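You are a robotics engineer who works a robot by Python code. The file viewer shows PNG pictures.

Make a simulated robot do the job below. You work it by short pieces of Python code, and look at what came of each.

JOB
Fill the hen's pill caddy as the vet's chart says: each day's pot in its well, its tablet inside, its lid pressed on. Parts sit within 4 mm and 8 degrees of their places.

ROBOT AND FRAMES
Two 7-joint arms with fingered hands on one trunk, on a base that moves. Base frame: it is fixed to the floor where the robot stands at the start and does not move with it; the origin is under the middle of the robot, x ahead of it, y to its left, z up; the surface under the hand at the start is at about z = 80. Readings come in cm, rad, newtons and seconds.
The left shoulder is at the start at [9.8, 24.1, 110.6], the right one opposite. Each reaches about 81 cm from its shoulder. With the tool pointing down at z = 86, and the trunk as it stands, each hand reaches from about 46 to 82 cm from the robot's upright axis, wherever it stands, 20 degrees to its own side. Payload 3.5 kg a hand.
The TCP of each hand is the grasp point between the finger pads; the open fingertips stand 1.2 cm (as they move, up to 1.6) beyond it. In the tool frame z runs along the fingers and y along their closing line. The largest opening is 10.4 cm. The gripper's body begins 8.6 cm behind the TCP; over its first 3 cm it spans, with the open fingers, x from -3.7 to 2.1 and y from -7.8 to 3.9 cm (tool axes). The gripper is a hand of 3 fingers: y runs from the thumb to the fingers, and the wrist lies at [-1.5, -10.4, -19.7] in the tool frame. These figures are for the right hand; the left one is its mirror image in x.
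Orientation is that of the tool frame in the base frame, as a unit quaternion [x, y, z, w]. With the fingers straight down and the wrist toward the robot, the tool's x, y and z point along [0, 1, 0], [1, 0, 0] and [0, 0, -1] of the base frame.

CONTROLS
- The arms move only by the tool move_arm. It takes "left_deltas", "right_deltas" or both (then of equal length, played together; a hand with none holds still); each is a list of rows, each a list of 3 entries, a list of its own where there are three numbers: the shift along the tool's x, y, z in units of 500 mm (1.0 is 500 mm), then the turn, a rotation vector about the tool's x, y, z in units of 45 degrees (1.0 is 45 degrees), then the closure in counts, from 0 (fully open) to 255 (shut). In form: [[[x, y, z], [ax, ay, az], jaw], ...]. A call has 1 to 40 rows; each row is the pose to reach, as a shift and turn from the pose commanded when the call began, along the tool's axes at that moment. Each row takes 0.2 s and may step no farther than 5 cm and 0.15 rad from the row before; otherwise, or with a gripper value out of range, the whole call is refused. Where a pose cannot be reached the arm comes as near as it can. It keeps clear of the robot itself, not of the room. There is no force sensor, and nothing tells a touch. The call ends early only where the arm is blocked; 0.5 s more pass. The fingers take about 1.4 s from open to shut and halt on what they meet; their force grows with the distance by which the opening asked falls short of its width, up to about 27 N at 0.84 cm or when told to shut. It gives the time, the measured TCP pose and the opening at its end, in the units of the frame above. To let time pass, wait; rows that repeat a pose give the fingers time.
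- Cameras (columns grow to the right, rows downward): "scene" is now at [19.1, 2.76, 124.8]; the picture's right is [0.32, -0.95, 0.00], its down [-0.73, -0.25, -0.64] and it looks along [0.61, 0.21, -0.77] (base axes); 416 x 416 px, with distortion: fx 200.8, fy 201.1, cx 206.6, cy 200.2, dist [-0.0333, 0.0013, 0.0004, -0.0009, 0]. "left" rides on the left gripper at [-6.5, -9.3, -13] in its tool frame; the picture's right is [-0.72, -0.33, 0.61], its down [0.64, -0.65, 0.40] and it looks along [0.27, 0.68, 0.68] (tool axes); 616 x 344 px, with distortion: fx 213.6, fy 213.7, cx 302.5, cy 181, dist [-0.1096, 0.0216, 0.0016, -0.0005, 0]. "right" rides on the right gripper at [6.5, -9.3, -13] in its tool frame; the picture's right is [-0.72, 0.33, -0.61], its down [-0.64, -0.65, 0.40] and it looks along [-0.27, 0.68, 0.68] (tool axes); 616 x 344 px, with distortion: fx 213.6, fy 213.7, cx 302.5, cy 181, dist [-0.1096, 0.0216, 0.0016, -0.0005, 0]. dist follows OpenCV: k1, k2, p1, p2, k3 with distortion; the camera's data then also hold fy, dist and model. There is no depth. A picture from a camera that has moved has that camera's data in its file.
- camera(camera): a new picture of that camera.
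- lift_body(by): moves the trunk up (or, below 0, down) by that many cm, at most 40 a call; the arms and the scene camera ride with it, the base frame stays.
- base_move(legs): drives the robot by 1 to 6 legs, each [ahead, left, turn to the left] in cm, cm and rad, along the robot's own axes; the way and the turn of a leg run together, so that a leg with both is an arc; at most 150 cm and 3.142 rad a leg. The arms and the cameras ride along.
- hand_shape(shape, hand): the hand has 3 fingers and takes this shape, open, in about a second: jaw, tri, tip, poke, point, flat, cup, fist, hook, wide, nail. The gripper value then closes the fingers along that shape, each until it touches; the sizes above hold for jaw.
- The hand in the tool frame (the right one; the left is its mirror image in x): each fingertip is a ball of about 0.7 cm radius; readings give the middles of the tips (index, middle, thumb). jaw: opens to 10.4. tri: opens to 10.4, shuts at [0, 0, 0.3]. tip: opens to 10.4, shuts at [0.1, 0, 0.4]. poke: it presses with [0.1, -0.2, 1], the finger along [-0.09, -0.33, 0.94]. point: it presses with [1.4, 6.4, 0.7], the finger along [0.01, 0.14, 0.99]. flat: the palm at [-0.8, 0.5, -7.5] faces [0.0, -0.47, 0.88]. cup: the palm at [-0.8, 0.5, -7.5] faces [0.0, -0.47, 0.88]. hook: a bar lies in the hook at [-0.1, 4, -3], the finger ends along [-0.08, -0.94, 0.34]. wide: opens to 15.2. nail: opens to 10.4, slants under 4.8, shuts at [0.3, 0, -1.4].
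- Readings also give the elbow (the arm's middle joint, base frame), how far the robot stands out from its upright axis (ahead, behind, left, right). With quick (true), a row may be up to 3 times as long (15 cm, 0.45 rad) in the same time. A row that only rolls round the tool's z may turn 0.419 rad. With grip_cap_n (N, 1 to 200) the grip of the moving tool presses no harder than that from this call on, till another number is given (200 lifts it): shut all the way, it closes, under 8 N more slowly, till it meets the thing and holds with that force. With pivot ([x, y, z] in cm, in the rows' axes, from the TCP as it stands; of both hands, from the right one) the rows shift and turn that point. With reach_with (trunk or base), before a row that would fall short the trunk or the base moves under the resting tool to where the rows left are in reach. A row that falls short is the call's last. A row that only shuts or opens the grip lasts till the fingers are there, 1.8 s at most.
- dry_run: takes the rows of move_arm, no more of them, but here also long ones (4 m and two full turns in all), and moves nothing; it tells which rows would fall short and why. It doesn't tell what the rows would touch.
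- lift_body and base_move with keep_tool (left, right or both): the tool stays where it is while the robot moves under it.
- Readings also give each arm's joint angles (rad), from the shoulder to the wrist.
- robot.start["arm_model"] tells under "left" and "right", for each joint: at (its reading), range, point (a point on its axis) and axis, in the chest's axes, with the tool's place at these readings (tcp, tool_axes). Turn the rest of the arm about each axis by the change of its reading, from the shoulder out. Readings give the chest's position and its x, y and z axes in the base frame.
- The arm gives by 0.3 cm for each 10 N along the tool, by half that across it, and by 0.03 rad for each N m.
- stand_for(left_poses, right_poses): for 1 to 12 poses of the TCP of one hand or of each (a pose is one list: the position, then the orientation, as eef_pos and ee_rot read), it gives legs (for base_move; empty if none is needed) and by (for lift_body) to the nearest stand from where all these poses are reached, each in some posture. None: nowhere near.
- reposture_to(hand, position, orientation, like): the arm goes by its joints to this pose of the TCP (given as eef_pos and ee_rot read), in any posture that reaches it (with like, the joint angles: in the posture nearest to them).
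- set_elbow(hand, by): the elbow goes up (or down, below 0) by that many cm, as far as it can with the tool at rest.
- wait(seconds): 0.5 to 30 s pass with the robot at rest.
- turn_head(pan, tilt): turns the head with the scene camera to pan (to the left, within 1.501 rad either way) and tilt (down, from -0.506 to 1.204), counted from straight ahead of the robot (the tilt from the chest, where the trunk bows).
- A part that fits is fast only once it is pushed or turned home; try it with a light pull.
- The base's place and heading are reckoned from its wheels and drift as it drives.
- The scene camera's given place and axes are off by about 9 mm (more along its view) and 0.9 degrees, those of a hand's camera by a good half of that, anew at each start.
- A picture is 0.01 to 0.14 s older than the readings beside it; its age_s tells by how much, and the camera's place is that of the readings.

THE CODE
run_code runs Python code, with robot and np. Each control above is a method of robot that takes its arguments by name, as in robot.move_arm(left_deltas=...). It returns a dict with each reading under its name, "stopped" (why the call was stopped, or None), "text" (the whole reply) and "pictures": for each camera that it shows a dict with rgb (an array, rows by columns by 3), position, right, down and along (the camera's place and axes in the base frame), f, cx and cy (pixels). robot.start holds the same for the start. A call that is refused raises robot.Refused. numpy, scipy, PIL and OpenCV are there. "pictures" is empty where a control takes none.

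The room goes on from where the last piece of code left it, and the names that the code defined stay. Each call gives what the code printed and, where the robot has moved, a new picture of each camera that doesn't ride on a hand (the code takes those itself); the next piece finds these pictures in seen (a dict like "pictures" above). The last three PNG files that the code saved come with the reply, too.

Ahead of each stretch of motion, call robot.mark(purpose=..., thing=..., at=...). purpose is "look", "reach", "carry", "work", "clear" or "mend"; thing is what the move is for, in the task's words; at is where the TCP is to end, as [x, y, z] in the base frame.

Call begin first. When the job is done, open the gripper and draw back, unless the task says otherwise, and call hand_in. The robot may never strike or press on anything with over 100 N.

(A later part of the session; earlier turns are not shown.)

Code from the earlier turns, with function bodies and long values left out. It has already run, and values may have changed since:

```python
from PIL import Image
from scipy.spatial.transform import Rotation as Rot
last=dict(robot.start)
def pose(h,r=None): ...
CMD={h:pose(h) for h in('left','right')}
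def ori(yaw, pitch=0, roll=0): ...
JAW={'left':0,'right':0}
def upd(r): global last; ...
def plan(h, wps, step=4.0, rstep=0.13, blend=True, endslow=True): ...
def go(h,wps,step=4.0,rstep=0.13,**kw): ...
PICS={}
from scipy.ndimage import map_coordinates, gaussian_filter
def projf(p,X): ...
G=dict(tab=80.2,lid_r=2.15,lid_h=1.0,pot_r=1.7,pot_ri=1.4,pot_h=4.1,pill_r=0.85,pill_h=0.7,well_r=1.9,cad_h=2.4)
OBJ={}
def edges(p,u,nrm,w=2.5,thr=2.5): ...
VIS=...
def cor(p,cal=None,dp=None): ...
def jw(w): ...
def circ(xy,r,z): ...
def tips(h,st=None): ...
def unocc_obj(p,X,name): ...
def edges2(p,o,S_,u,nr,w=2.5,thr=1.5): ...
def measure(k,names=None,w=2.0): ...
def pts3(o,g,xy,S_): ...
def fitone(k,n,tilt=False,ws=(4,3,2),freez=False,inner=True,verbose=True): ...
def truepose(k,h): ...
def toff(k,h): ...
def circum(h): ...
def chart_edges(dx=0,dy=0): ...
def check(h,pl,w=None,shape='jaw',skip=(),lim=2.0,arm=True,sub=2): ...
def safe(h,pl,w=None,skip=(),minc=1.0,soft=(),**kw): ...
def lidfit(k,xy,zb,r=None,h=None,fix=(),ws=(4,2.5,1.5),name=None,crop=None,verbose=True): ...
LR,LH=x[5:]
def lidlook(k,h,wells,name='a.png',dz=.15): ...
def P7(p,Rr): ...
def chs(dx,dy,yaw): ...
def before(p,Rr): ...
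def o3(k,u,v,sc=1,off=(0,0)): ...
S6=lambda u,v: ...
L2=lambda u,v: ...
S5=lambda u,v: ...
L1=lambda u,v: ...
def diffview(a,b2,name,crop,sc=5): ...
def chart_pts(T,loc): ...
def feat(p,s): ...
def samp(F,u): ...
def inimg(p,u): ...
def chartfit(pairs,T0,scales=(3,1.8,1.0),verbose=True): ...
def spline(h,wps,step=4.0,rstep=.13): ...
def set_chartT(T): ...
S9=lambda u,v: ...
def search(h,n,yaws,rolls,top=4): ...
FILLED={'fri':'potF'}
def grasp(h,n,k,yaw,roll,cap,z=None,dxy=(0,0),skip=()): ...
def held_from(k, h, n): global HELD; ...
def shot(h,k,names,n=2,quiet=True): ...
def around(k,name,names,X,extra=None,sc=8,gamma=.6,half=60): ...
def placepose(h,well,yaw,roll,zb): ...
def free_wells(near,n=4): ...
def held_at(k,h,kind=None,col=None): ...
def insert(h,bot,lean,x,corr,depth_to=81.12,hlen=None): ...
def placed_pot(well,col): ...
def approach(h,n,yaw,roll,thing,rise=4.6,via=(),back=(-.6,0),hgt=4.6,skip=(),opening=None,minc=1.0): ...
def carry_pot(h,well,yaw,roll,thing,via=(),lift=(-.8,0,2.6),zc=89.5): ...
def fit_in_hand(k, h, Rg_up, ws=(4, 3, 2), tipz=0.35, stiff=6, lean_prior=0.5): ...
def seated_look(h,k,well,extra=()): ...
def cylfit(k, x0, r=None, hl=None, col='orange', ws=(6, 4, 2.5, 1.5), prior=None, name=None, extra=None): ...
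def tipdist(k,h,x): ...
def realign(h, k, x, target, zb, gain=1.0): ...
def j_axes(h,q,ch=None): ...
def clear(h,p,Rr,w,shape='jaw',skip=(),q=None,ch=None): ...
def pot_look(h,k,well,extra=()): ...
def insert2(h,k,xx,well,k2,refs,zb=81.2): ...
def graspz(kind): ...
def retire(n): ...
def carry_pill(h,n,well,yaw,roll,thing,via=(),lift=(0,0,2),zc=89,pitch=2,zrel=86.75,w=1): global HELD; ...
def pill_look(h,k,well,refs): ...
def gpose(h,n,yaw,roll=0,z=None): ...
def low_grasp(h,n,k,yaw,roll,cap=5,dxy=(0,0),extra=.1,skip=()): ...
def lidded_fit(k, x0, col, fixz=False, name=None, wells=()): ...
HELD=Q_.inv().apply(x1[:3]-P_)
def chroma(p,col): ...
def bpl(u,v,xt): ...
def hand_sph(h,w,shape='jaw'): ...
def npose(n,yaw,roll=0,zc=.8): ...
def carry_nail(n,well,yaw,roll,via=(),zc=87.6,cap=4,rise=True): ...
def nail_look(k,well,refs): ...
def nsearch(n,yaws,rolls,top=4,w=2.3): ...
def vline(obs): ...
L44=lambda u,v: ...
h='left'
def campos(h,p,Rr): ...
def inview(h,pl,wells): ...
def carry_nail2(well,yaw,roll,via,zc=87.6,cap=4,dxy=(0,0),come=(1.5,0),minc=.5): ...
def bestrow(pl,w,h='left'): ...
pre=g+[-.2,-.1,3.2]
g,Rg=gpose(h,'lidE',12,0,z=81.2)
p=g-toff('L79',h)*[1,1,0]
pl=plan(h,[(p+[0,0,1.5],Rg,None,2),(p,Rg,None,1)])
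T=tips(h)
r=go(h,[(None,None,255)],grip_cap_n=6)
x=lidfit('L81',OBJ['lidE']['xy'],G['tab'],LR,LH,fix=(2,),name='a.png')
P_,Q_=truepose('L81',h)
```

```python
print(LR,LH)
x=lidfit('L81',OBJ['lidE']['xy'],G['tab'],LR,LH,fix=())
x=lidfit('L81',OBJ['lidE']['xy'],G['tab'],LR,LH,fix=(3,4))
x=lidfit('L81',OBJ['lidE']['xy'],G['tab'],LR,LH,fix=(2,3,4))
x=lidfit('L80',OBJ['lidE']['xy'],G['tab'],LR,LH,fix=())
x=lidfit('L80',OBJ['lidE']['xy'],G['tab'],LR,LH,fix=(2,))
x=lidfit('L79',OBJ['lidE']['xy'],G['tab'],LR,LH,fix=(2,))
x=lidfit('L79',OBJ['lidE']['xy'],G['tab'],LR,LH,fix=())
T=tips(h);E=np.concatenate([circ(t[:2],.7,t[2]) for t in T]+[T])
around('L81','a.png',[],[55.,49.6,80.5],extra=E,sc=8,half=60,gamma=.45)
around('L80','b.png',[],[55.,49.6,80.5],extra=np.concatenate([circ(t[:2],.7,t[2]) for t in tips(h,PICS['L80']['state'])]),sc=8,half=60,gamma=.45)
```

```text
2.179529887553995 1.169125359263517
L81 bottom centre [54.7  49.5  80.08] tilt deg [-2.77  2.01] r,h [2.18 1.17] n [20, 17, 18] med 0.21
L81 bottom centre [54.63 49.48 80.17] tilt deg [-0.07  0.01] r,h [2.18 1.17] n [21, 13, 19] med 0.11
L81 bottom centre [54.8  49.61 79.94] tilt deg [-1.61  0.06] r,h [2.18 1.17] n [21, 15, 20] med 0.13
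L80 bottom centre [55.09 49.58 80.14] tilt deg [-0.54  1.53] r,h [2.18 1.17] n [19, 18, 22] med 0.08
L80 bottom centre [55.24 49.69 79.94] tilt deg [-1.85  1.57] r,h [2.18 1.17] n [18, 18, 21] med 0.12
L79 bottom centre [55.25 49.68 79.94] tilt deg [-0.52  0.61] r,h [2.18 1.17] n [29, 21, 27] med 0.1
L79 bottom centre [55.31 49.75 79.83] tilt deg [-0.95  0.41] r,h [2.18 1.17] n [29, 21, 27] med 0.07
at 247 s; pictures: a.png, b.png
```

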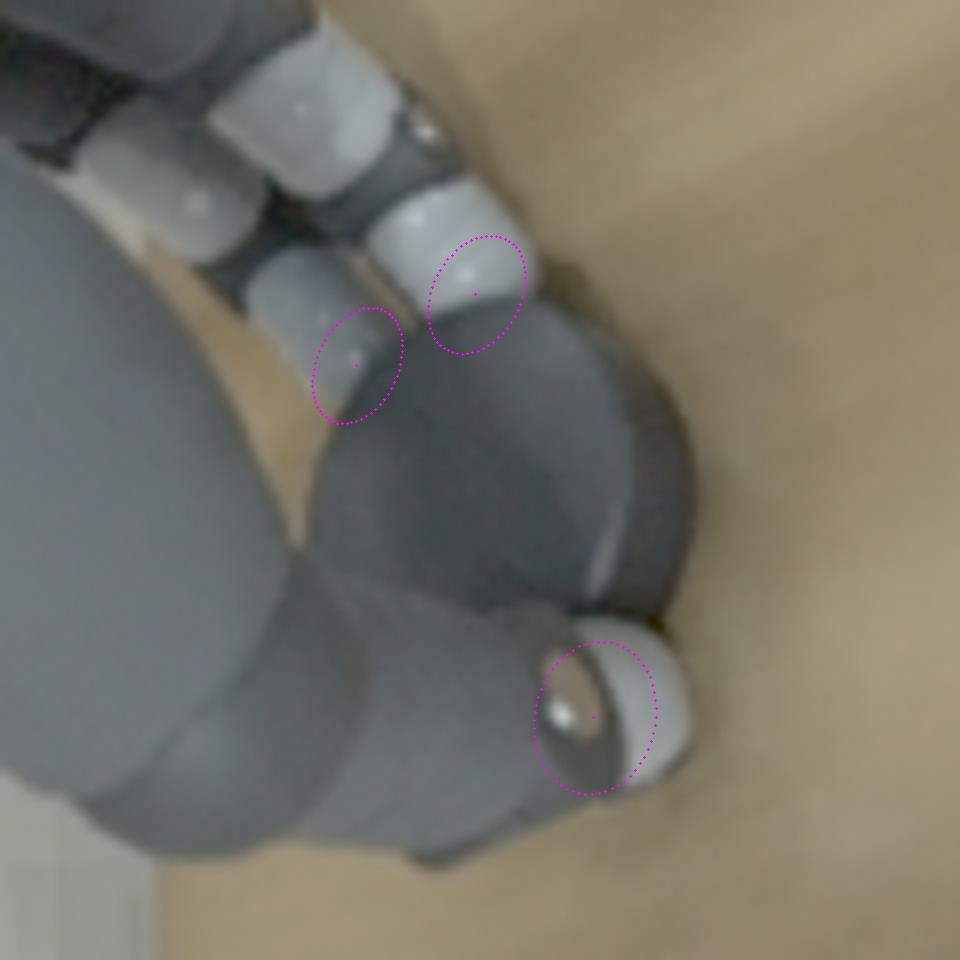

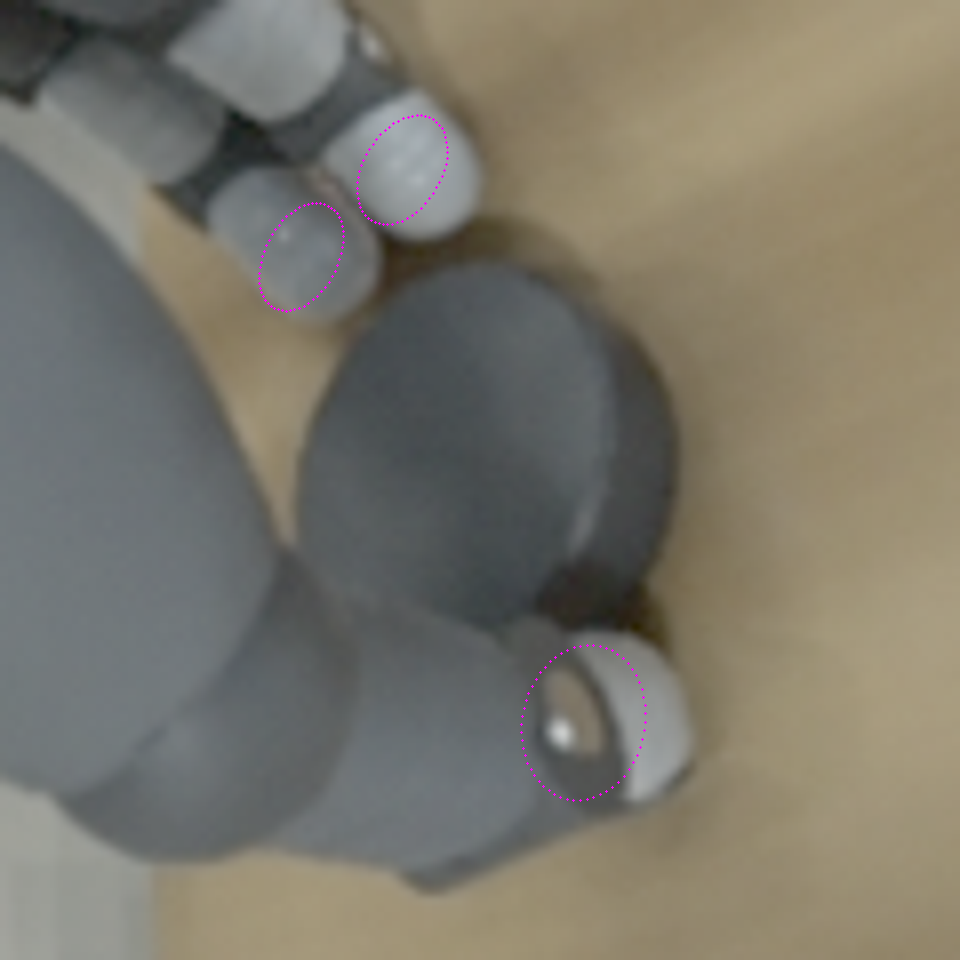

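```python
def lid_held(k,h,n,x):
    global HELD
    P_,Q_=truepose(k,h);HELD=Q_.inv().apply(np.r_[x[:2],G['tab']]-P_);retire(n);OBJ['held']=dict(OBJ[n],xy=np.array(x[:2]),signed=True,col='dark',on=False);print('HELD',HELD)
RIM=G['tab']+1.22+G['pot_h'];print(RIM)
def lid_carry(h,well,Rr,thing,via=(),gap=.55,corr=(0,0,0),come=(0,0),lift=3.0,minc=.5,cap=None):
    c=OBJ[FILLED[well]]['xy'];tg=np.r_[c,RIM+gap]-Rr.apply(HELD)-np.array(corr);p0=CMD[h][0]
    robot.mark(purpose='carry',thing=thing,at=list(tg-[0,0,gap+.7]))
    pl=spline(h,[(p0+[0,0,lift],None,None,1.8)]+list(via)+[(tg+[come[0],come[1],1.5],Rr),(tg,Rr,None,1.2)])
    r=safe(h,pl,4.0,minc=minc,skip=['table']);print(r[h+'_fingertips'],r[h+'_joint angles']);return r
def lid_look(h,k,well,refs,name='a.png',n=4):
    OBJ['held']['on']=True;held_at_=None
    P_,Q_=pose(h);x0=P_+Q_.apply(HELD);OBJ['held']['xy']=x0[:2].copy();OBJ['held']['dz']=x0[2]-G['tab']
    shot(h,k,refs,n=n);x0=held_at(k,h);OBJ['held']['on']=False
    xa=lidfit(k,x0[:2],x0[2],LR,LH,fix=(2,));xb=lidfit(k,x0[:2],x0[2],LR,LH,fix=());c=OBJ[FILLED[well]]['xy']
    print('kin',x0,'pot',c,'corr kin',c-x0[:2],'corr fit',c-xa[:2],'free',c-xb[:2],'toff',toff(k,h),'w',last[h+'_gripper_width'])
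    Rl=Rot.from_rotvec([-xa[4],xa[3],0]);t=np.linspace(0,6.28,60)
    E=np.concatenate([Rl.apply(np.c_[LR*np.cos(t),LR*np.sin(t),0*t+f])+xa[:3] for f in(0,LH)])
    around(k,name,refs,np.r_[c,85],extra=E,sc=6,half=80,gamma=.5);return x0,xa,xb
lid_held('L81',h,'lidE',[54.79,49.6])
res=lid_carry(h,'mon',ori(12,1.2,0),'lid (Monday)',via=[([54,46.5,87.5],None)],corr=(-.05,-.2,0),come=(.5,1.5))
x0,xa,xb=lid_look(h,'L82','mon',['pot_mon','pot_tue','pot_wed'])
```

```text
85.31015785663186
HELD [ 0.33 -0.18  1.25]
left 9 rows; ikerr 0.0 q [ 1.04  1.64 -1.59  2.15  0.39 -0.76  1.49] {'pot_mon': (0.8, 'thumb', 8), 'lwall': (1.6, 'j6', 1)}
left t 248.9 at [51.09 35.84 87.24] err [-0.15 -0.14  0.13] rot 0.3 w 3.37 stop None
[[-0.62, 2.14, 0.42], [1.1, 2.25, 0.5], [-0.04, -3.03, 0.25]] [0.993, 1.641, -1.545, 2.164, 0.384, -0.773, 1.497]
L82 dp [ 0.05  0.01 -0.02] [-0.06  0.06  0.03] {'pot_mon': 5, 'pot_tue': 52, 'pot_wed': 51}
L82 bottom centre [50.69 36.05 85.95] tilt deg [-0.31  0.74] r,h [2.18 1.17] n [20, 18, 22] med 0.14
L82 bottom centre [50.66 36.04 85.98] tilt deg [-0.08  0.72] r,h [2.18 1.17] n [20, 18, 22] med 0.14
kin [50.83 36.09 85.95] pot [50.98 36.08] corr kin [ 0.15 -0.01] corr fit [0.29 0.03] free [0.32 0.04] toff [-0.2  -0.19  0.09] w 3.37
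at 249 s; pictures: scene, a.png
```

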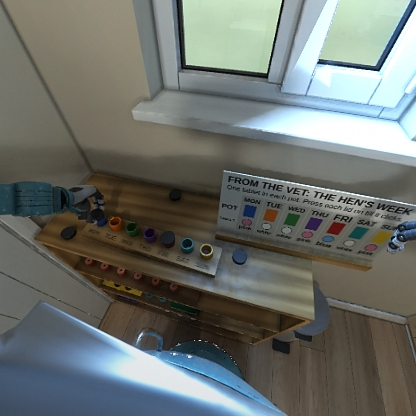

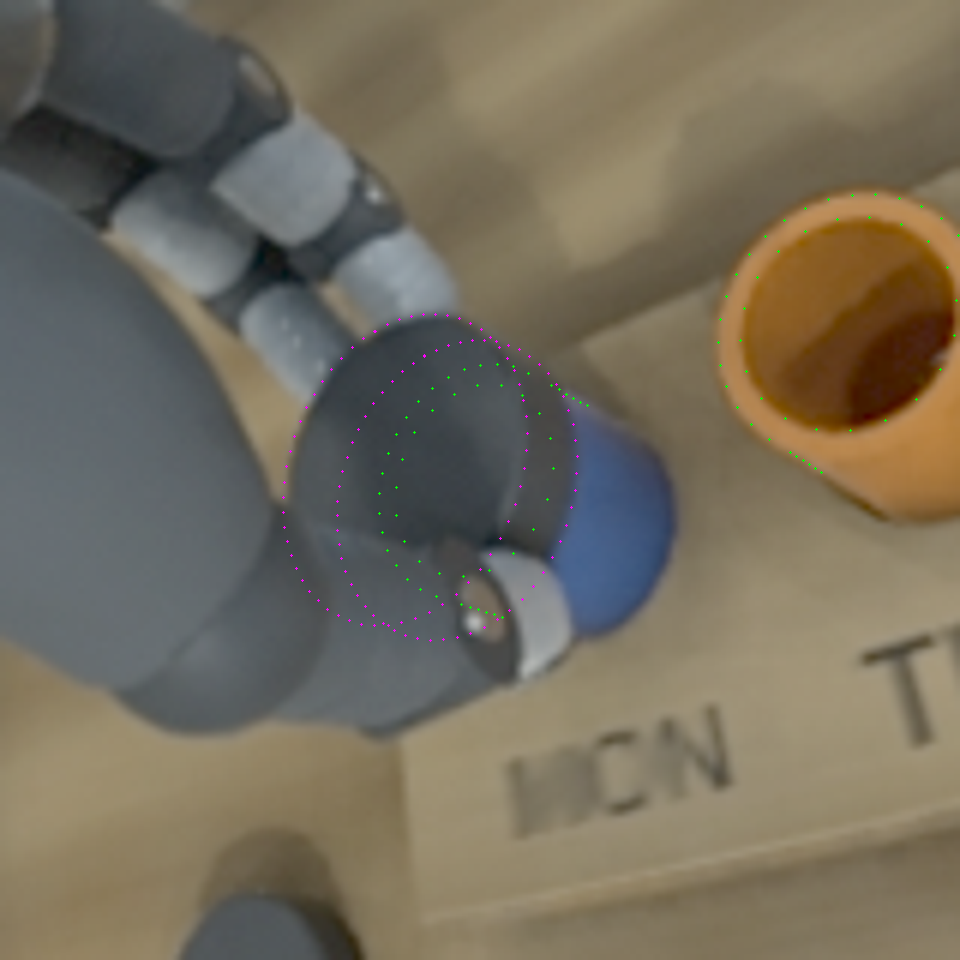

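```python
r=go(h,[(CMD[h][0]+[.29,.03,-.45],None,None)])
x0,xa,xb=lid_look(h,'L83','mon',['pot_tue','pot_wed'])
```

```text
left t 249.5 at [51.44 35.93 86.8 ] err [-0.09 -0.08  0.14] rot 0.3 w 3.37 stop None
L83 dp [-0.05  0.06  0.05] [-0.13 -0.08  0.04] {'pot_tue': 52, 'pot_wed': 51}
L83 bottom centre [50.91 36.13 85.53] tilt deg [-0.03  0.58] r,h [2.18 1.17] n [20, 17, 26] med 0.13
L83 bottom centre [50.81 36.07 85.67] tilt deg [0.91 0.02] r,h [2.18 1.17] n [19, 17, 30] med 0.16
kin [51.18 36.36 85.53] pot [50.98 36.07] corr kin [-0.19 -0.28] corr fit [ 0.07 -0.06] free [0.18 0.  ] toff [-0.14  0.05  0.12] w 3.37
at 250 s; pictures: scene, a.png
```

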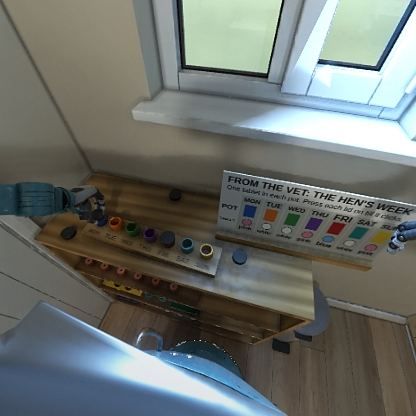

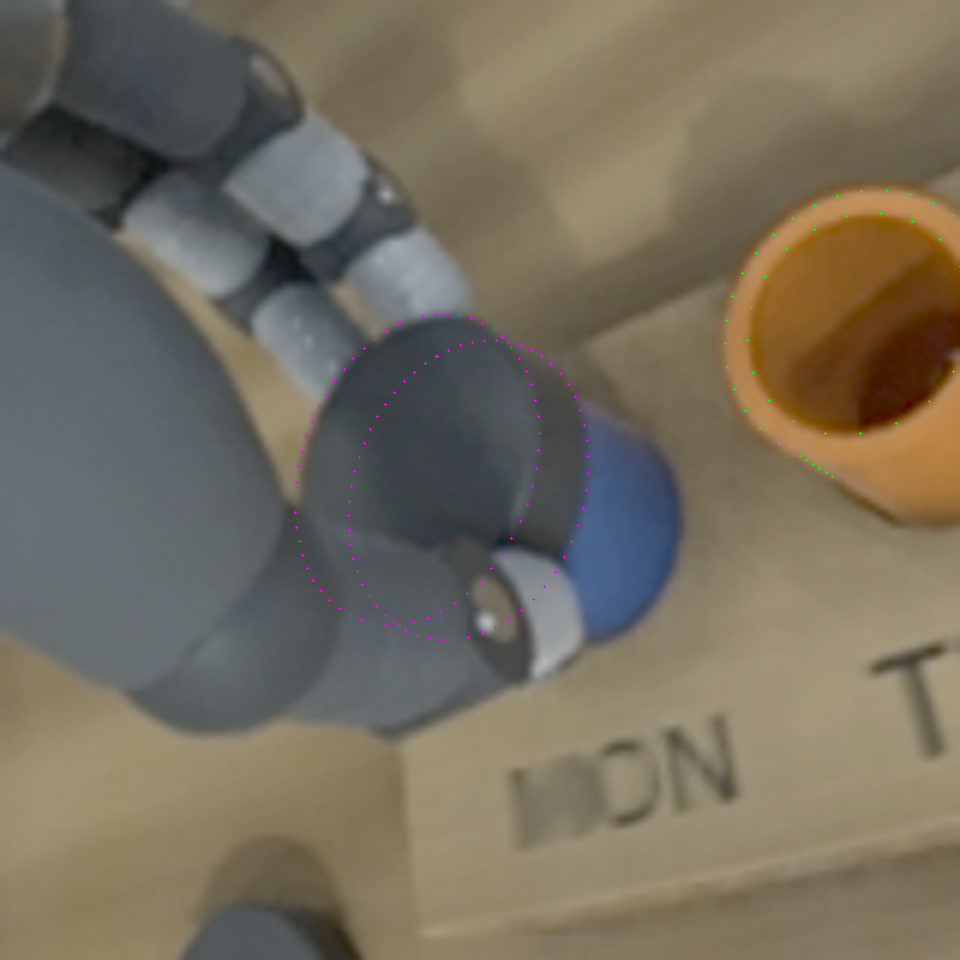

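```python
r=go(h,[(CMD[h][0]+[.09,-.04,-.3],None,None),(CMD[h][0]+[.09,-.04,-.7],None,None)]);print(r['left_fingertips'])
x0,xa,xb=lid_look(h,'L84','mon',['pot_tue','pot_wed'])
```

```text
left t 250.4 at [51.6  35.86 86.23] err [-0.02 -0.11  0.27] rot 0.2 w 3.36 stop None
[[-0.62, 2.14, 0.42], [1.1, 2.25, 0.5], [-0.04, -3.03, 0.25]]
L84 dp [ 0.02 -0.   -0.01] [-0.05  0.06 -0.01] {'pot_tue': 52, 'pot_wed': 51}
L84 bottom centre [51.3  36.21 84.96] tilt deg [ 2.27 -1.34] r,h [2.18 1.17] n [20, 17, 19] med 0.14
L84 bottom centre [51.04 36.03 85.31] tilt deg [ 3.8 -1.4] r,h [2.18 1.17] n [20, 17, 19] med 0.1
kin [51.36 36.12 84.96] pot [50.98 36.07] corr kin [-0.37 -0.05] corr fit [-0.32 -0.14] free [-0.06  0.05] toff [-0.05 -0.15  0.25] w 3.36
at 250 s; pictures: scene, a.png
```

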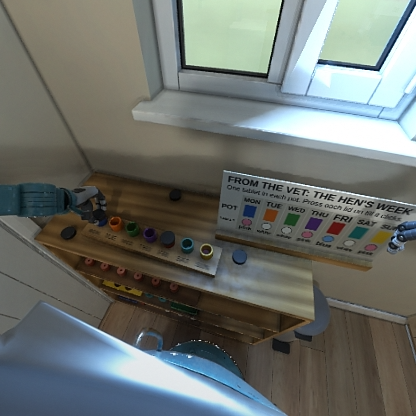

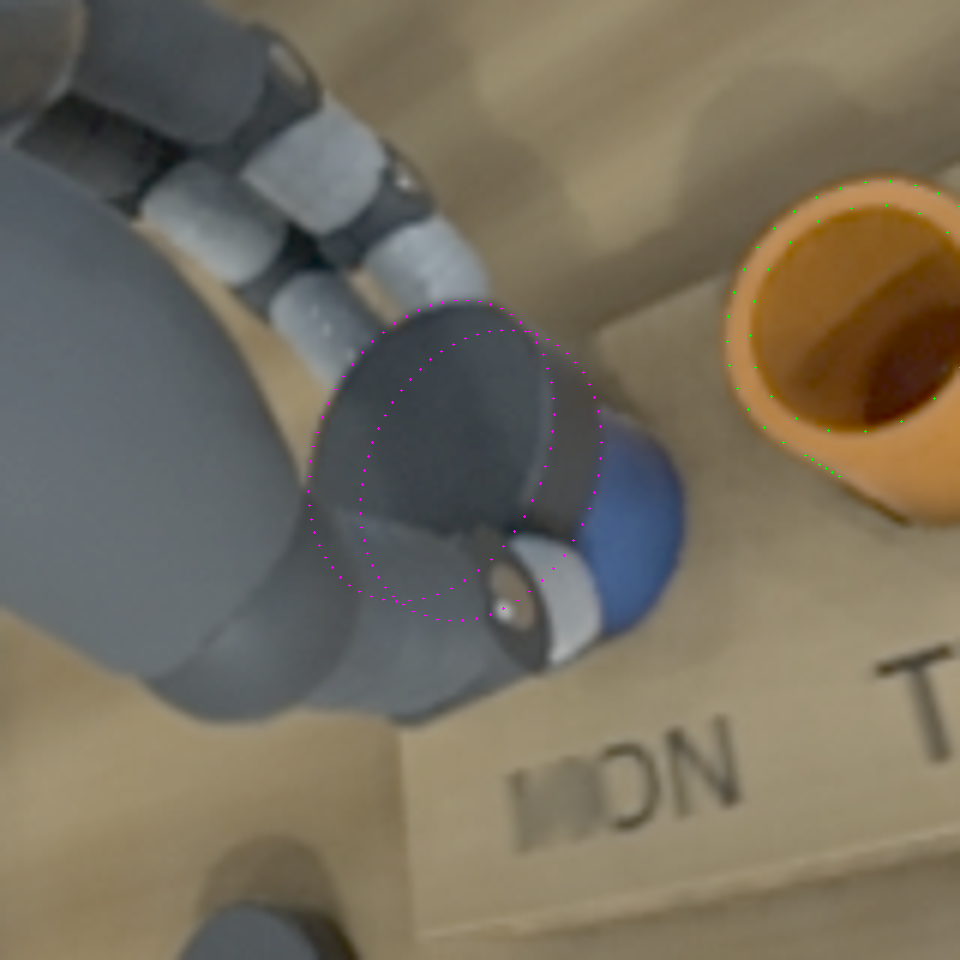

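```python
r=go(h,[(CMD[h][0]+[-.25,.06,.05],None,None)]);print(r['left_fingertips'])
x0,xa,xb=lid_look(h,'L85','mon',['pot_tue','pot_wed'])
def side_by(ks,name,crop=(240,150,400,290),sc=4,gamma=.45):
    ims=[Image.fromarray((255*(PICS[k]['rgb']/255)**gamma).astype('uint8')).crop(crop).resize(((crop[2]-crop[0])*sc,(crop[3]-crop[1])*sc),Image.BICUBIC) for k in ks]
    o=Image.new('RGB',(sum(i.width for i in ims),ims[0].height));x=0
    for i in ims: o.paste(i,(x,0));x+=i.width
    o.save(name)
side_by(['L83','L84','L85'],'b.png',crop=(270,170,390,280),sc=5)
```

```text
left t 250.9 at [51.45 35.86 86.26] err [ 0.08 -0.17  0.25] rot 0.2 w 3.36 stop None
[[-0.62, 2.14, 0.42], [1.1, 2.25, 0.5], [-0.04, -3.03, 0.25]]
L85 dp [ 0.01  0.04 -0.01] [-0.09  0.06  0.02] {'pot_tue': 52, 'pot_wed': 50}
L85 bottom centre [51.08 36.2  84.98] tilt deg [ 2.95 -2.32] r,h [2.18 1.17] n [20, 17, 19] med 0.14
L85 bottom centre [50.68 35.91 85.54] tilt deg [ 5.76 -2.47] r,h [2.18 1.17] n [20, 14, 25] med 0.14
kin [51.16 36.16 84.98] pot [50.98 36.08] corr kin [-0.18 -0.08] corr fit [-0.1  -0.13] free [0.31 0.16] toff [ 0.01 -0.17  0.22] w 3.36
at 251 s; pictures: scene, a.png, b.png
```

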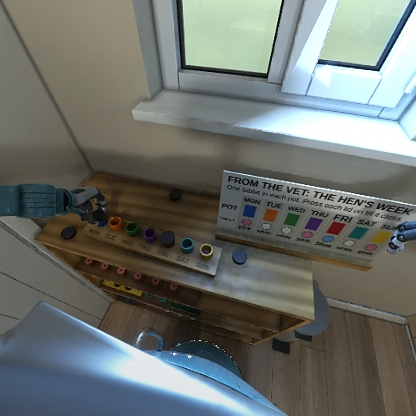

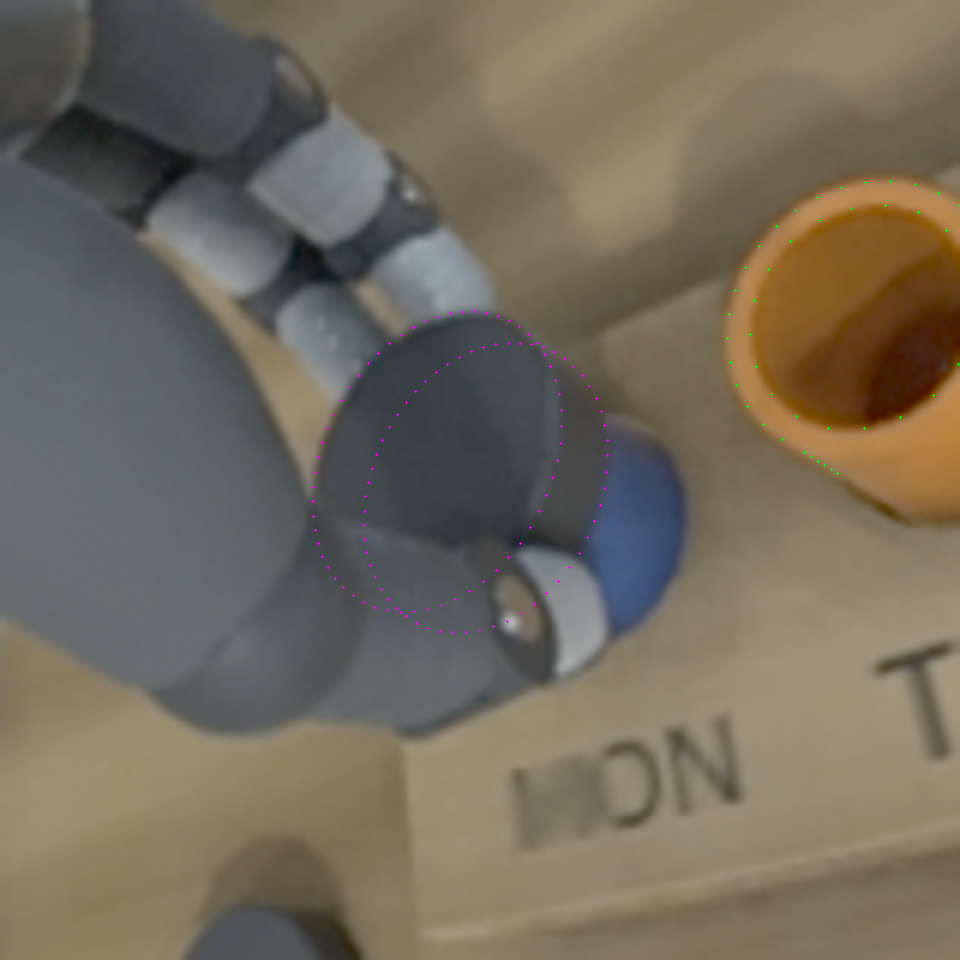

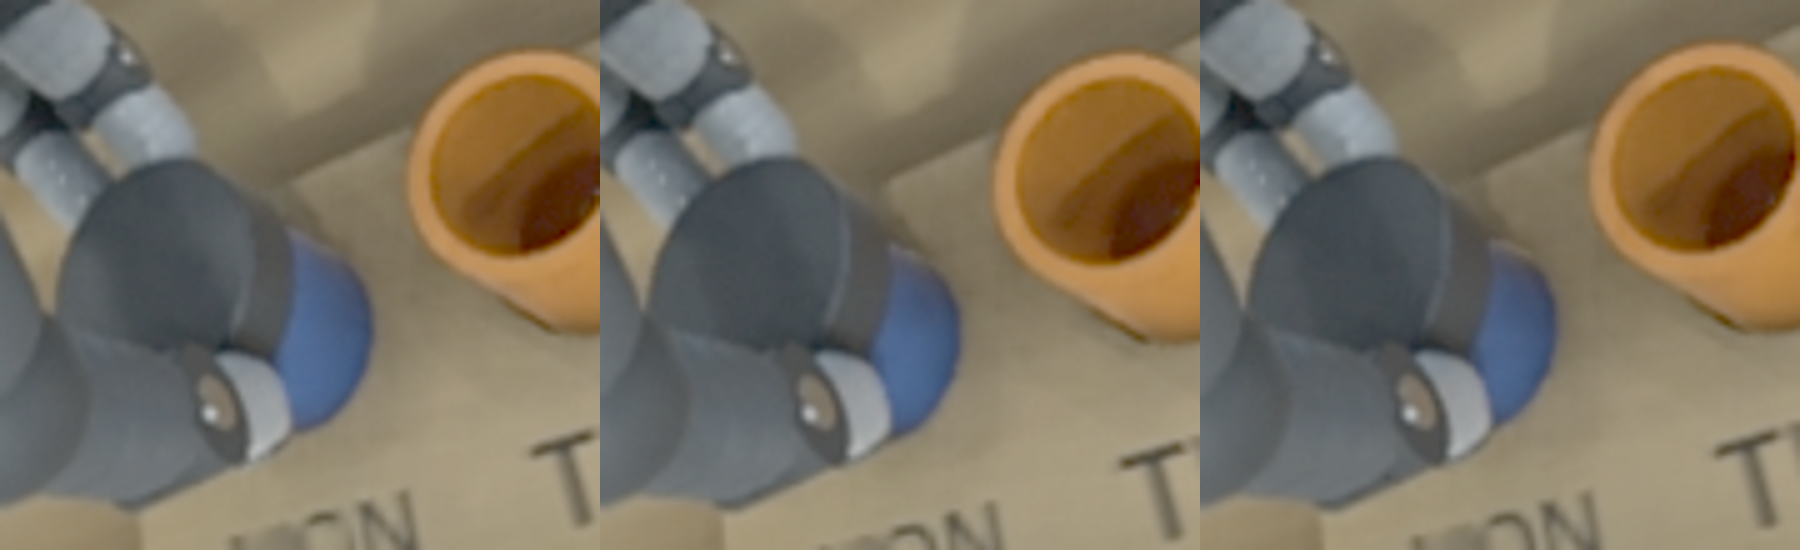

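```python
def outline_shift(ka,kb,x,verbose=True):
    pa=cor(PICS[ka]);pb=cor(PICS[kb])
    for k in(ka,kb):
        if 'sm' not in PICS[k]: PICS[k]['sm']=[gaussian_filter(PICS[k]['rgb'][...,c].astype(float),0.5) for c in range(3)]
    pa=cor(PICS[ka]);pb=cor(PICS[kb])
    v=pa['position'][:2]-x[:2];a=np.arctan2(v[1],v[0]);b=np.arccos(LR/np.linalg.norm(v))
    T=np.r_[np.linspace(a+b,a+2*np.pi-b,24),np.linspace(a-b+.35,a+b-.35,10),np.linspace(a-b,a+b,14)];F=np.r_[np.ones(34),np.zeros(14)]
    P3=lambda T:Rot.from_rotvec([-x[4],x[3],0]).apply(np.c_[LR*np.cos(T),LR*np.sin(T),F*LH])+x[:3]
    X=P3(T);u=projf(pa,X);t=projf(pa,P3(T+.01))-u;t/=np.linalg.norm(t,axis=1)[:,None];nr=np.c_[t[:,1],-t[:,0]]
    ea,oa=edges(pa,u,nr,3,1.5);eb,ob=edges(pb,u,nr,3,1.5);ok=oa&ob
    for i in range(len(T)):
        print(int(F[i]),int(np.degrees(T[i])%360),u[i].round(0),nr[i].round(1),(round(((ea-u)*nr).sum(1)[i],1),round(((eb-u)*nr).sum(1)[i],1)) if ok[i] else '-')
x83=lidfit('L83',np.array([50.91,36.13]),85.53,LR,LH,fix=(2,))
outline_shift('L83','L85',x83)
A=PICS['L83']['rgb'].astype(float).mean(2);B=PICS['L85']['rgb'].astype(float).mean(2)
c=(260,160,360,270);im=np.dstack([A,B,B])[c[1]:c[3],c[0]:c[2]]
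Image.fromarray((255*(im/255)**.45).astype('uint8')).resize((900,990),Image.BICUBIC).save('a.png')
```

```text
L83 bottom centre [50.91 36.13 85.53] tilt deg [-0.03  0.56] r,h [2.18 1.17] n [20, 17, 26] med 0.13
1 309 [312. 203.] [-0.5  0.9] (np.float64(0.0), np.float64(-0.8))
1 317 [309. 202.] [-0.3  1. ] (np.float64(-0.1), np.float64(-0.6))
1 326 [306. 201.] [-0.1  1. ] (np.float64(-0.2), np.float64(-0.5))
1 335 [303. 201.] [0.1 1. ] (np.float64(0.0), np.float64(-0.4))
1 343 [300. 201.] [0.3 1. ] (np.float64(0.0), np.float64(-0.3))
1 352 [297. 202.] [0.4 0.9] (np.float64(0.0), np.float64(-0.2))
1 1 [295. 204.] [0.5 0.8] (np.float64(0.1), np.float64(-0.4))
1 10 [292. 206.] [0.6 0.8] (np.float64(0.0), np.float64(-0.5))
1 18 [289. 208.] [0.7 0.7] (np.float64(-0.3), np.float64(-0.8))
1 27 [287. 211.] [0.8 0.6] (np.float64(-0.2), np.float64(-0.8))
1 36 [285. 214.] [0.9 0.5] (np.float64(0.1), np.float64(-0.9))
1 44 [283. 217.] [0.9 0.4] (np.float64(0.1), np.float64(-1.0))
1 53 [282. 221.] [0.9 0.3] (np.float64(0.2), np.float64(-1.1))
1 62 [281. 224.] [1.  0.2] (np.float64(0.4), np.float64(-1.2))
1 71 [280. 228.] [1.  0.1] (np.float64(0.5), np.float64(-1.1))
1 79 [280. 232.] [1. 0.] (np.float64(0.9), np.float64(-0.8))
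1 88 [280. 235.] [ 1.  -0.1] (np.float64(-2.3), np.float64(-2.3))
1 97 [280. 239.] [ 1.  -0.2] -
1 105 [281. 242.] [ 0.9 -0.3] -
1 114 [283. 245.] [ 0.9 -0.5] -
1 123 [284. 247.] [ 0.8 -0.6] -
1 132 [286. 250.] [ 0.6 -0.8] (np.float64(1.9), np.float64(1.1))
1 140 [289. 251.] [ 0.5 -0.9] -
1 149 [292. 252.] [ 0.3 -1. ] (np.float64(0.7), np.float64(0.0))
1 169 [299. 252.] [-0.2 -1. ] (np.float64(-1.2), np.float64(-1.2))
1 182 [304. 251.] [-0.5 -0.9] -
1 196 [309. 247.] [-0.7 -0.8] (np.float64(-0.3), np.float64(-0.3))
1 209 [313. 243.] [-0.8 -0.6] (np.float64(0.4), np.float64(0.9))
1 222 [317. 237.] [-0.9 -0.4] (np.float64(-0.1), np.float64(1.7))
1 235 [319. 231.] [-1.  -0.3] -
1 249 [320. 224.] [-1.  -0.1] (np.float64(0.0), np.float64(0.5))
1 262 [320. 218.] [-1.   0.1] (np.float64(0.3), np.float64(0.4))
1 275 [319. 212.] [-0.9  0.3] (np.float64(0.1), np.float64(-0.4))
1 289 [317. 207.] [-0.8  0.6] (np.float64(-0.5), np.float64(-0.4))
0 149 [301. 255.] [ 0.3 -1. ] (np.float64(0.4), np.float64(0.4))
0 161 [305. 255.] [-0. -1.] (np.float64(-0.9), np.float64(0.1))
0 173 [310. 254.] [-0.3 -1. ] (np.float64(0.5), np.float64(0.5))
0 186 [314. 252.] [-0.5 -0.9] (np.float64(-2.6), np.float64(-2.6))
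0 198 [319. 249.] [-0.7 -0.7] (np.float64(1.4), np.float64(-0.8))
0 210 [322. 245.] [-0.8 -0.6] -
0 223 [325. 240.] [-0.9 -0.4] (np.float64(0.0), np.float64(1.0))
0 235 [327. 234.] [-1.  -0.3] (np.float64(0.1), np.float64(1.1))
0 247 [329. 229.] [-1.  -0.1] (np.float64(0.1), np.float64(1.0))
0 259 [329. 223.] [-1.   0.1] (np.float64(0.1), np.float64(0.6))
0 272 [328. 218.] [-1.   0.3] (np.float64(-0.1), np.float64(0.4))
0 284 [326. 213.] [-0.9  0.5] -
0 296 [323. 210.] [-0.7  0.7] (np.float64(0.2), np.float64(1.0))
0 309 [320. 207.] [-0.5  0.9] (np.float64(1.3), np.float64(1.5))
at 251 s; pictures: a.png
```

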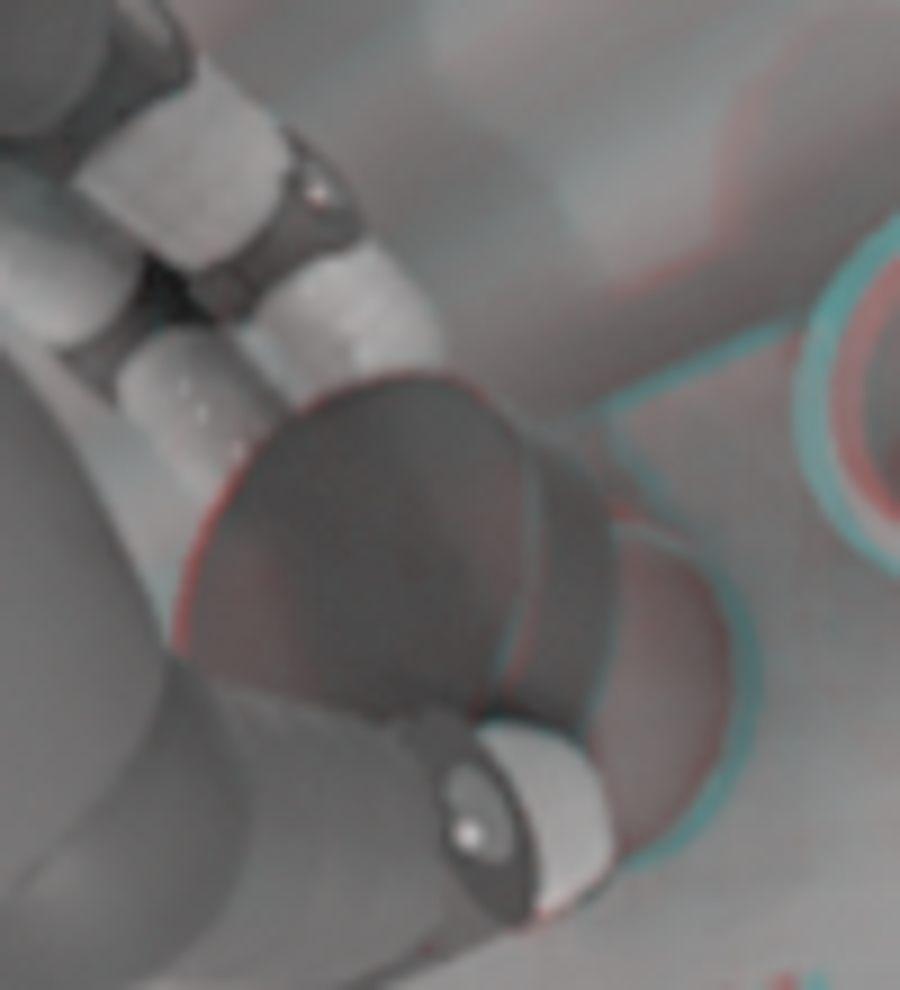

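```python
r=go(h,[(CMD[h][0]+[-.17,.17,0],None,None),(CMD[h][0]+[-.17,.17,-.2],None,None)]);print(r['left_fingertips'])
x0,xa,xb=lid_look(h,'L86','mon',['pot_tue','pot_wed'])
def anag(ka,kb,name='b.png',c=(260,160,360,270)):
    A=PICS[ka]['rgb'].astype(float).mean(2);B=PICS[kb]['rgb'].astype(float).mean(2);im=np.dstack([A,B,B])[c[1]:c[3],c[0]:c[2]]
    Image.fromarray((255*(im/255)**.45).astype('uint8')).resize(((c[2]-c[0])*9,(c[3]-c[1])*9),Image.BICUBIC).save(name)
anag('L85','L86')
```

```text
left t 251.8 at [51.16 36.15 85.87] err [-0.04 -0.05  0.06] rot 0.2 w 3.31 stop None
[[-0.62, 2.14, 0.42], [1.1, 2.25, 0.5], [-0.04, -3.03, 0.25]]
L86 dp [ 0.03 -0.   -0.05] [-0.06  0.09 -0.04] {'pot_tue': 52, 'pot_wed': 50}
L86 bottom centre [50.72 36.35 84.62] tilt deg [ 2.16 -1.04] r,h [2.18 1.17] n [20, 18, 19] med 0.11
L86 bottom centre [50.47 36.18 84.95] tilt deg [ 3.66 -1.32] r,h [2.18 1.17] n [20, 17, 26] med 0.15
kin [50.88 36.38 84.62] pot [50.99 36.08] corr kin [ 0.1  -0.31] corr fit [ 0.26 -0.27] free [ 0.51 -0.1 ] toff [-0.1  -0.11  0.05] w 3.31
at 252 s; pictures: scene, a.png, b.png
```

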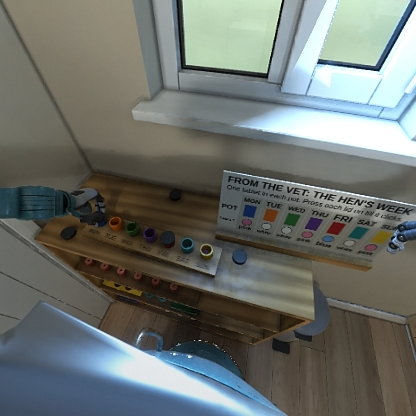

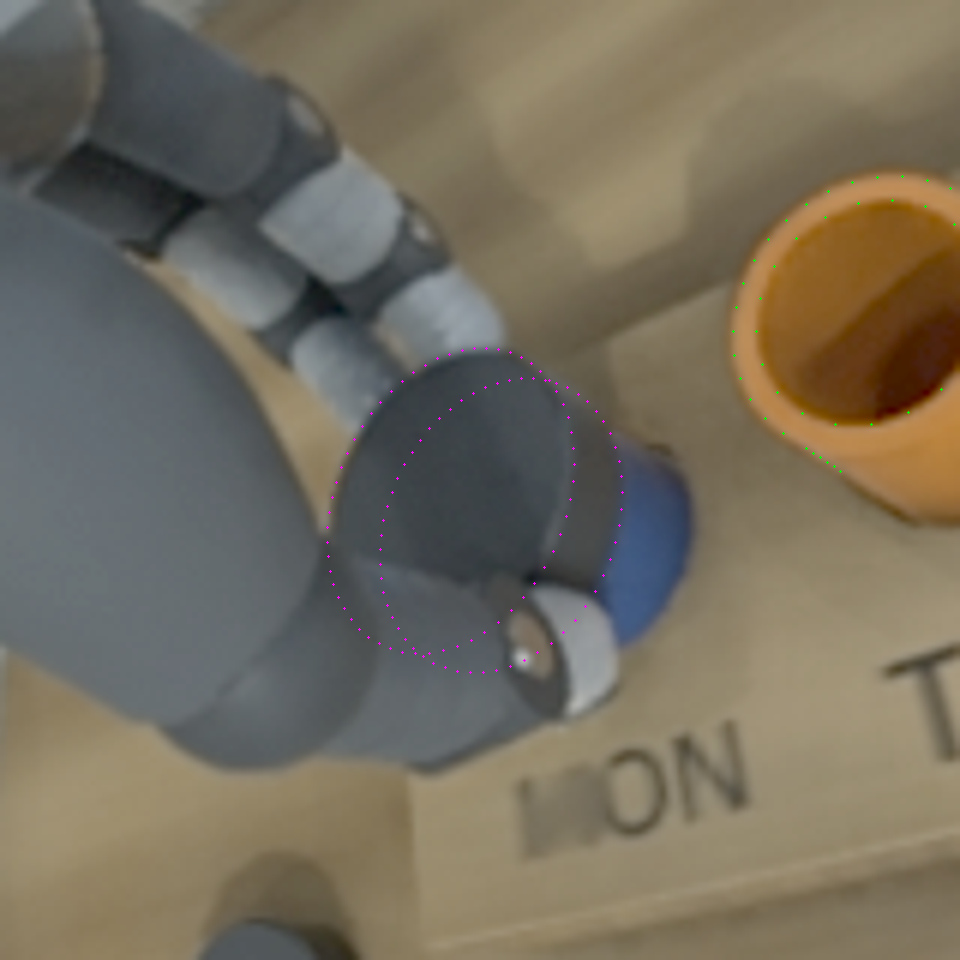

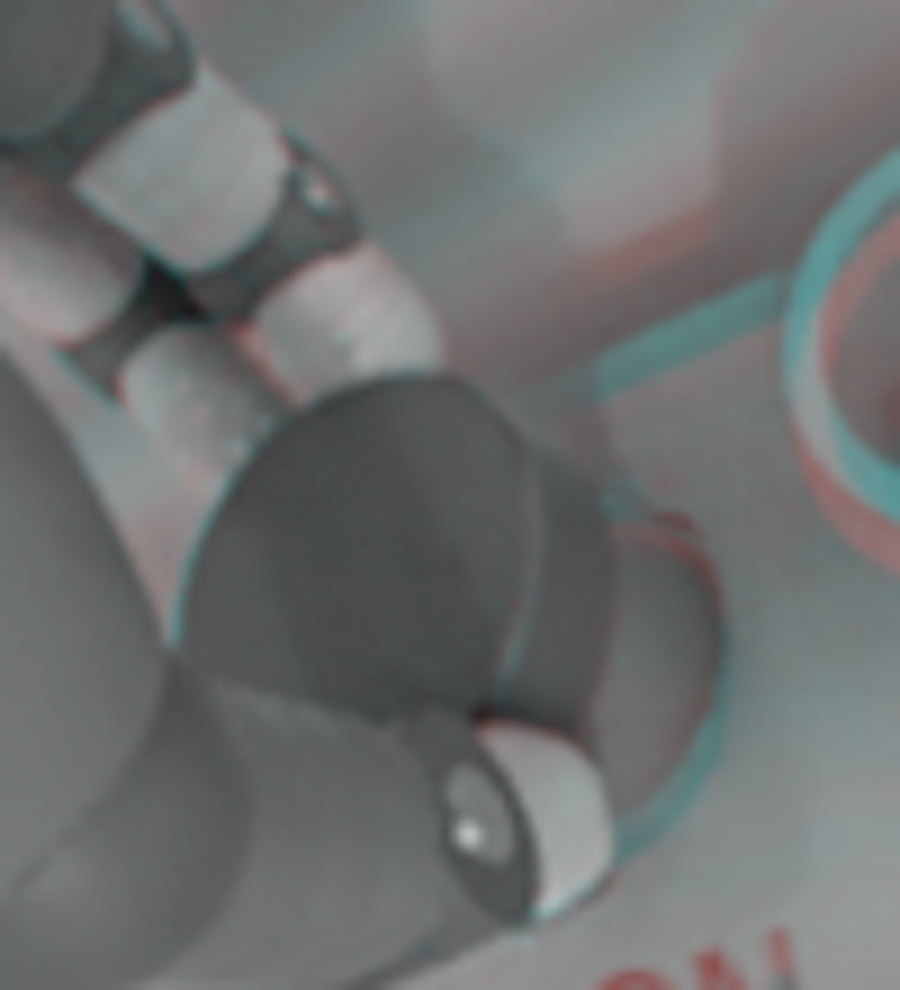

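```python
r=go(h,[(CMD[h][0]+[.2,-.2,-.12],None,None)])
robot.mark(purpose='work',thing='lid (Monday)',at=[51.1,36,86.9])
r=go(h,[(None,None,jw(5.5))])
r=go(h,[(CMD[h][0]+[0,0,1.9],None,None,1.0)])
def lidded_look(h,k,well,refs,name='a.png',n=4):
    OBJ['held']['on']=False;shot(h,k,refs,n=n);c=OBJ[FILLED[well]]['xy']
    xa=lidfit(k,c,G['tab']+4.62,LR,LH,fix=(2,));xb=lidfit(k,c,G['tab']+4.62,LR,LH,fix=())
    print('pot',c,'well',OBJ[well]['xy'],'toff',toff(k,h))
    Rl=Rot.from_rotvec([-xa[4],xa[3],0]);t=np.linspace(0,6.28,60)
    E=np.concatenate([Rl.apply(np.c_[LR*np.cos(t),LR*np.sin(t),0*t+f])+xa[:3] for f in(0,LH)])
    around(k,name,refs,np.r_[c,84.5],extra=E,sc=6,half=80,gamma=.5);return xa,xb
xa,xb=lidded_look(h,'L87','mon',['pot_tue','pot_wed'])
```

```text
left t 252.3 at [51.32 35.87 85.88] err [-0.08 -0.13  0.19] rot 0.3 w 3.31 stop None
left t 253.5 at [51.33 35.84 85.9 ] err [-0.07 -0.16  0.21] rot 0.2 w 5.48 stop None
left t 254.3 at [51.29 35.82 87.78] err [-0.11 -0.18  0.19] rot 0.3 w 5.48 stop None
L87 dp [ 0.06 -0.04  0.08] [ 0.03  0.06 -0.01] {'pot_tue': 52, 'pot_wed': 51}
L87 bottom centre [50.79 36.08 84.56] tilt deg [ 0.97 -0.14] r,h [2.18 1.17] n [25, 20, 25] med 0.18
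L87 bottom centre [50.91 36.17 84.37] tilt deg [-0.36 -0.1 ] r,h [2.18 1.17] n [25, 21, 25] med 0.12
pot [50.98 36.08] well [50.92 36.1 ] toff [-0.04 -0.24  0.11]
at 254 s; pictures: scene, a.png
```

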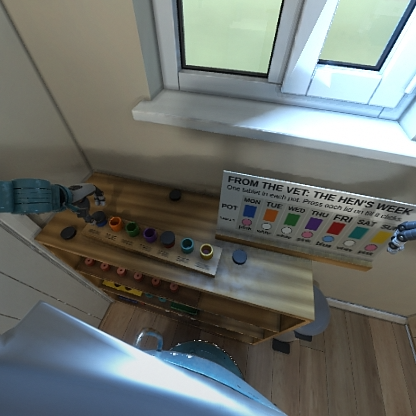

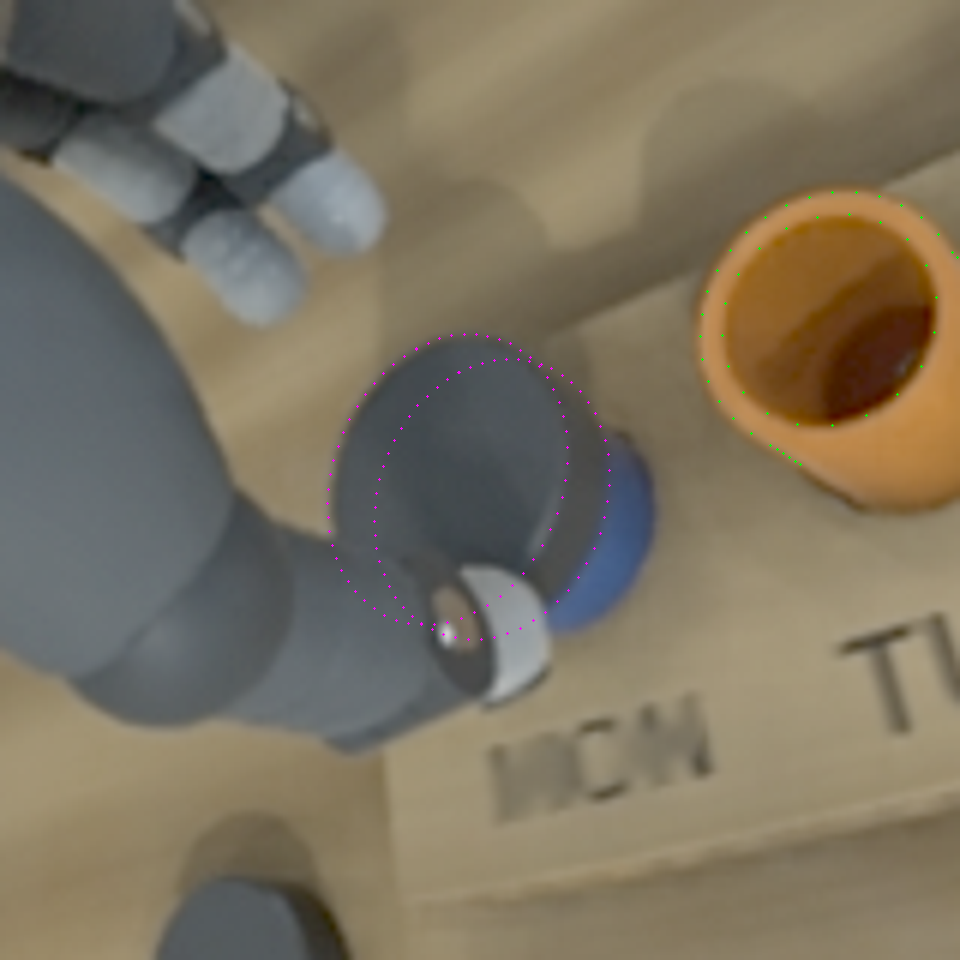

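```python
def lid_press(h,c,k,depth=1.1,Rr=None):
    s=1 if h=='left' else -1;Rr=Rr or CMD[h][1];t=toff(k,h)
    p=np.r_[c,86.95]-Rr.apply([.17*s,.2,0])*[1,1,0]-t*[1,1,0]
    r=go(h,[(p+[0,0,.6],Rr,jw(.3))],grip_cap_n=200)
    r=go(h,[(p,None,None),(p-[0,0,depth*.5],None,None),(p-[0,0,depth],None,None),(None,None,None)]);print(r[h+'_fingertips'],tips(h));return p
p=lid_press(h,[50.9,36.1],'L87')
shot(h,'L88',['pot_tue','pot_wed']);around('L88','a.png',['pot_tue'],[50.9,36.1,84.5],sc=6,half=80,gamma=.5)
```

```text
left t 255.0 at [50.79 36.04 87.6 ] err [ 0.01 -0.09  0.05] rot 0.4 w 4.12 stop None
left t 256.6 at [50.6  35.91 86.87] err [-0.18 -0.22  1.02] rot 0.2 w 0.49 stop None
[[-0.58, 0.49, 0.32], [1.12, 0.66, 0.31], [0.16, -0.85, 0.19]] [[51.21 35.45 86.56]
 [51.01 37.14 86.57]
 [49.74 35.89 86.66]]
L88 dp [0.   0.03 0.04] [-0.04  0.01  0.05] {'pot_tue': 52, 'pot_wed': 48}
at 257 s; pictures: scene, a.png
```

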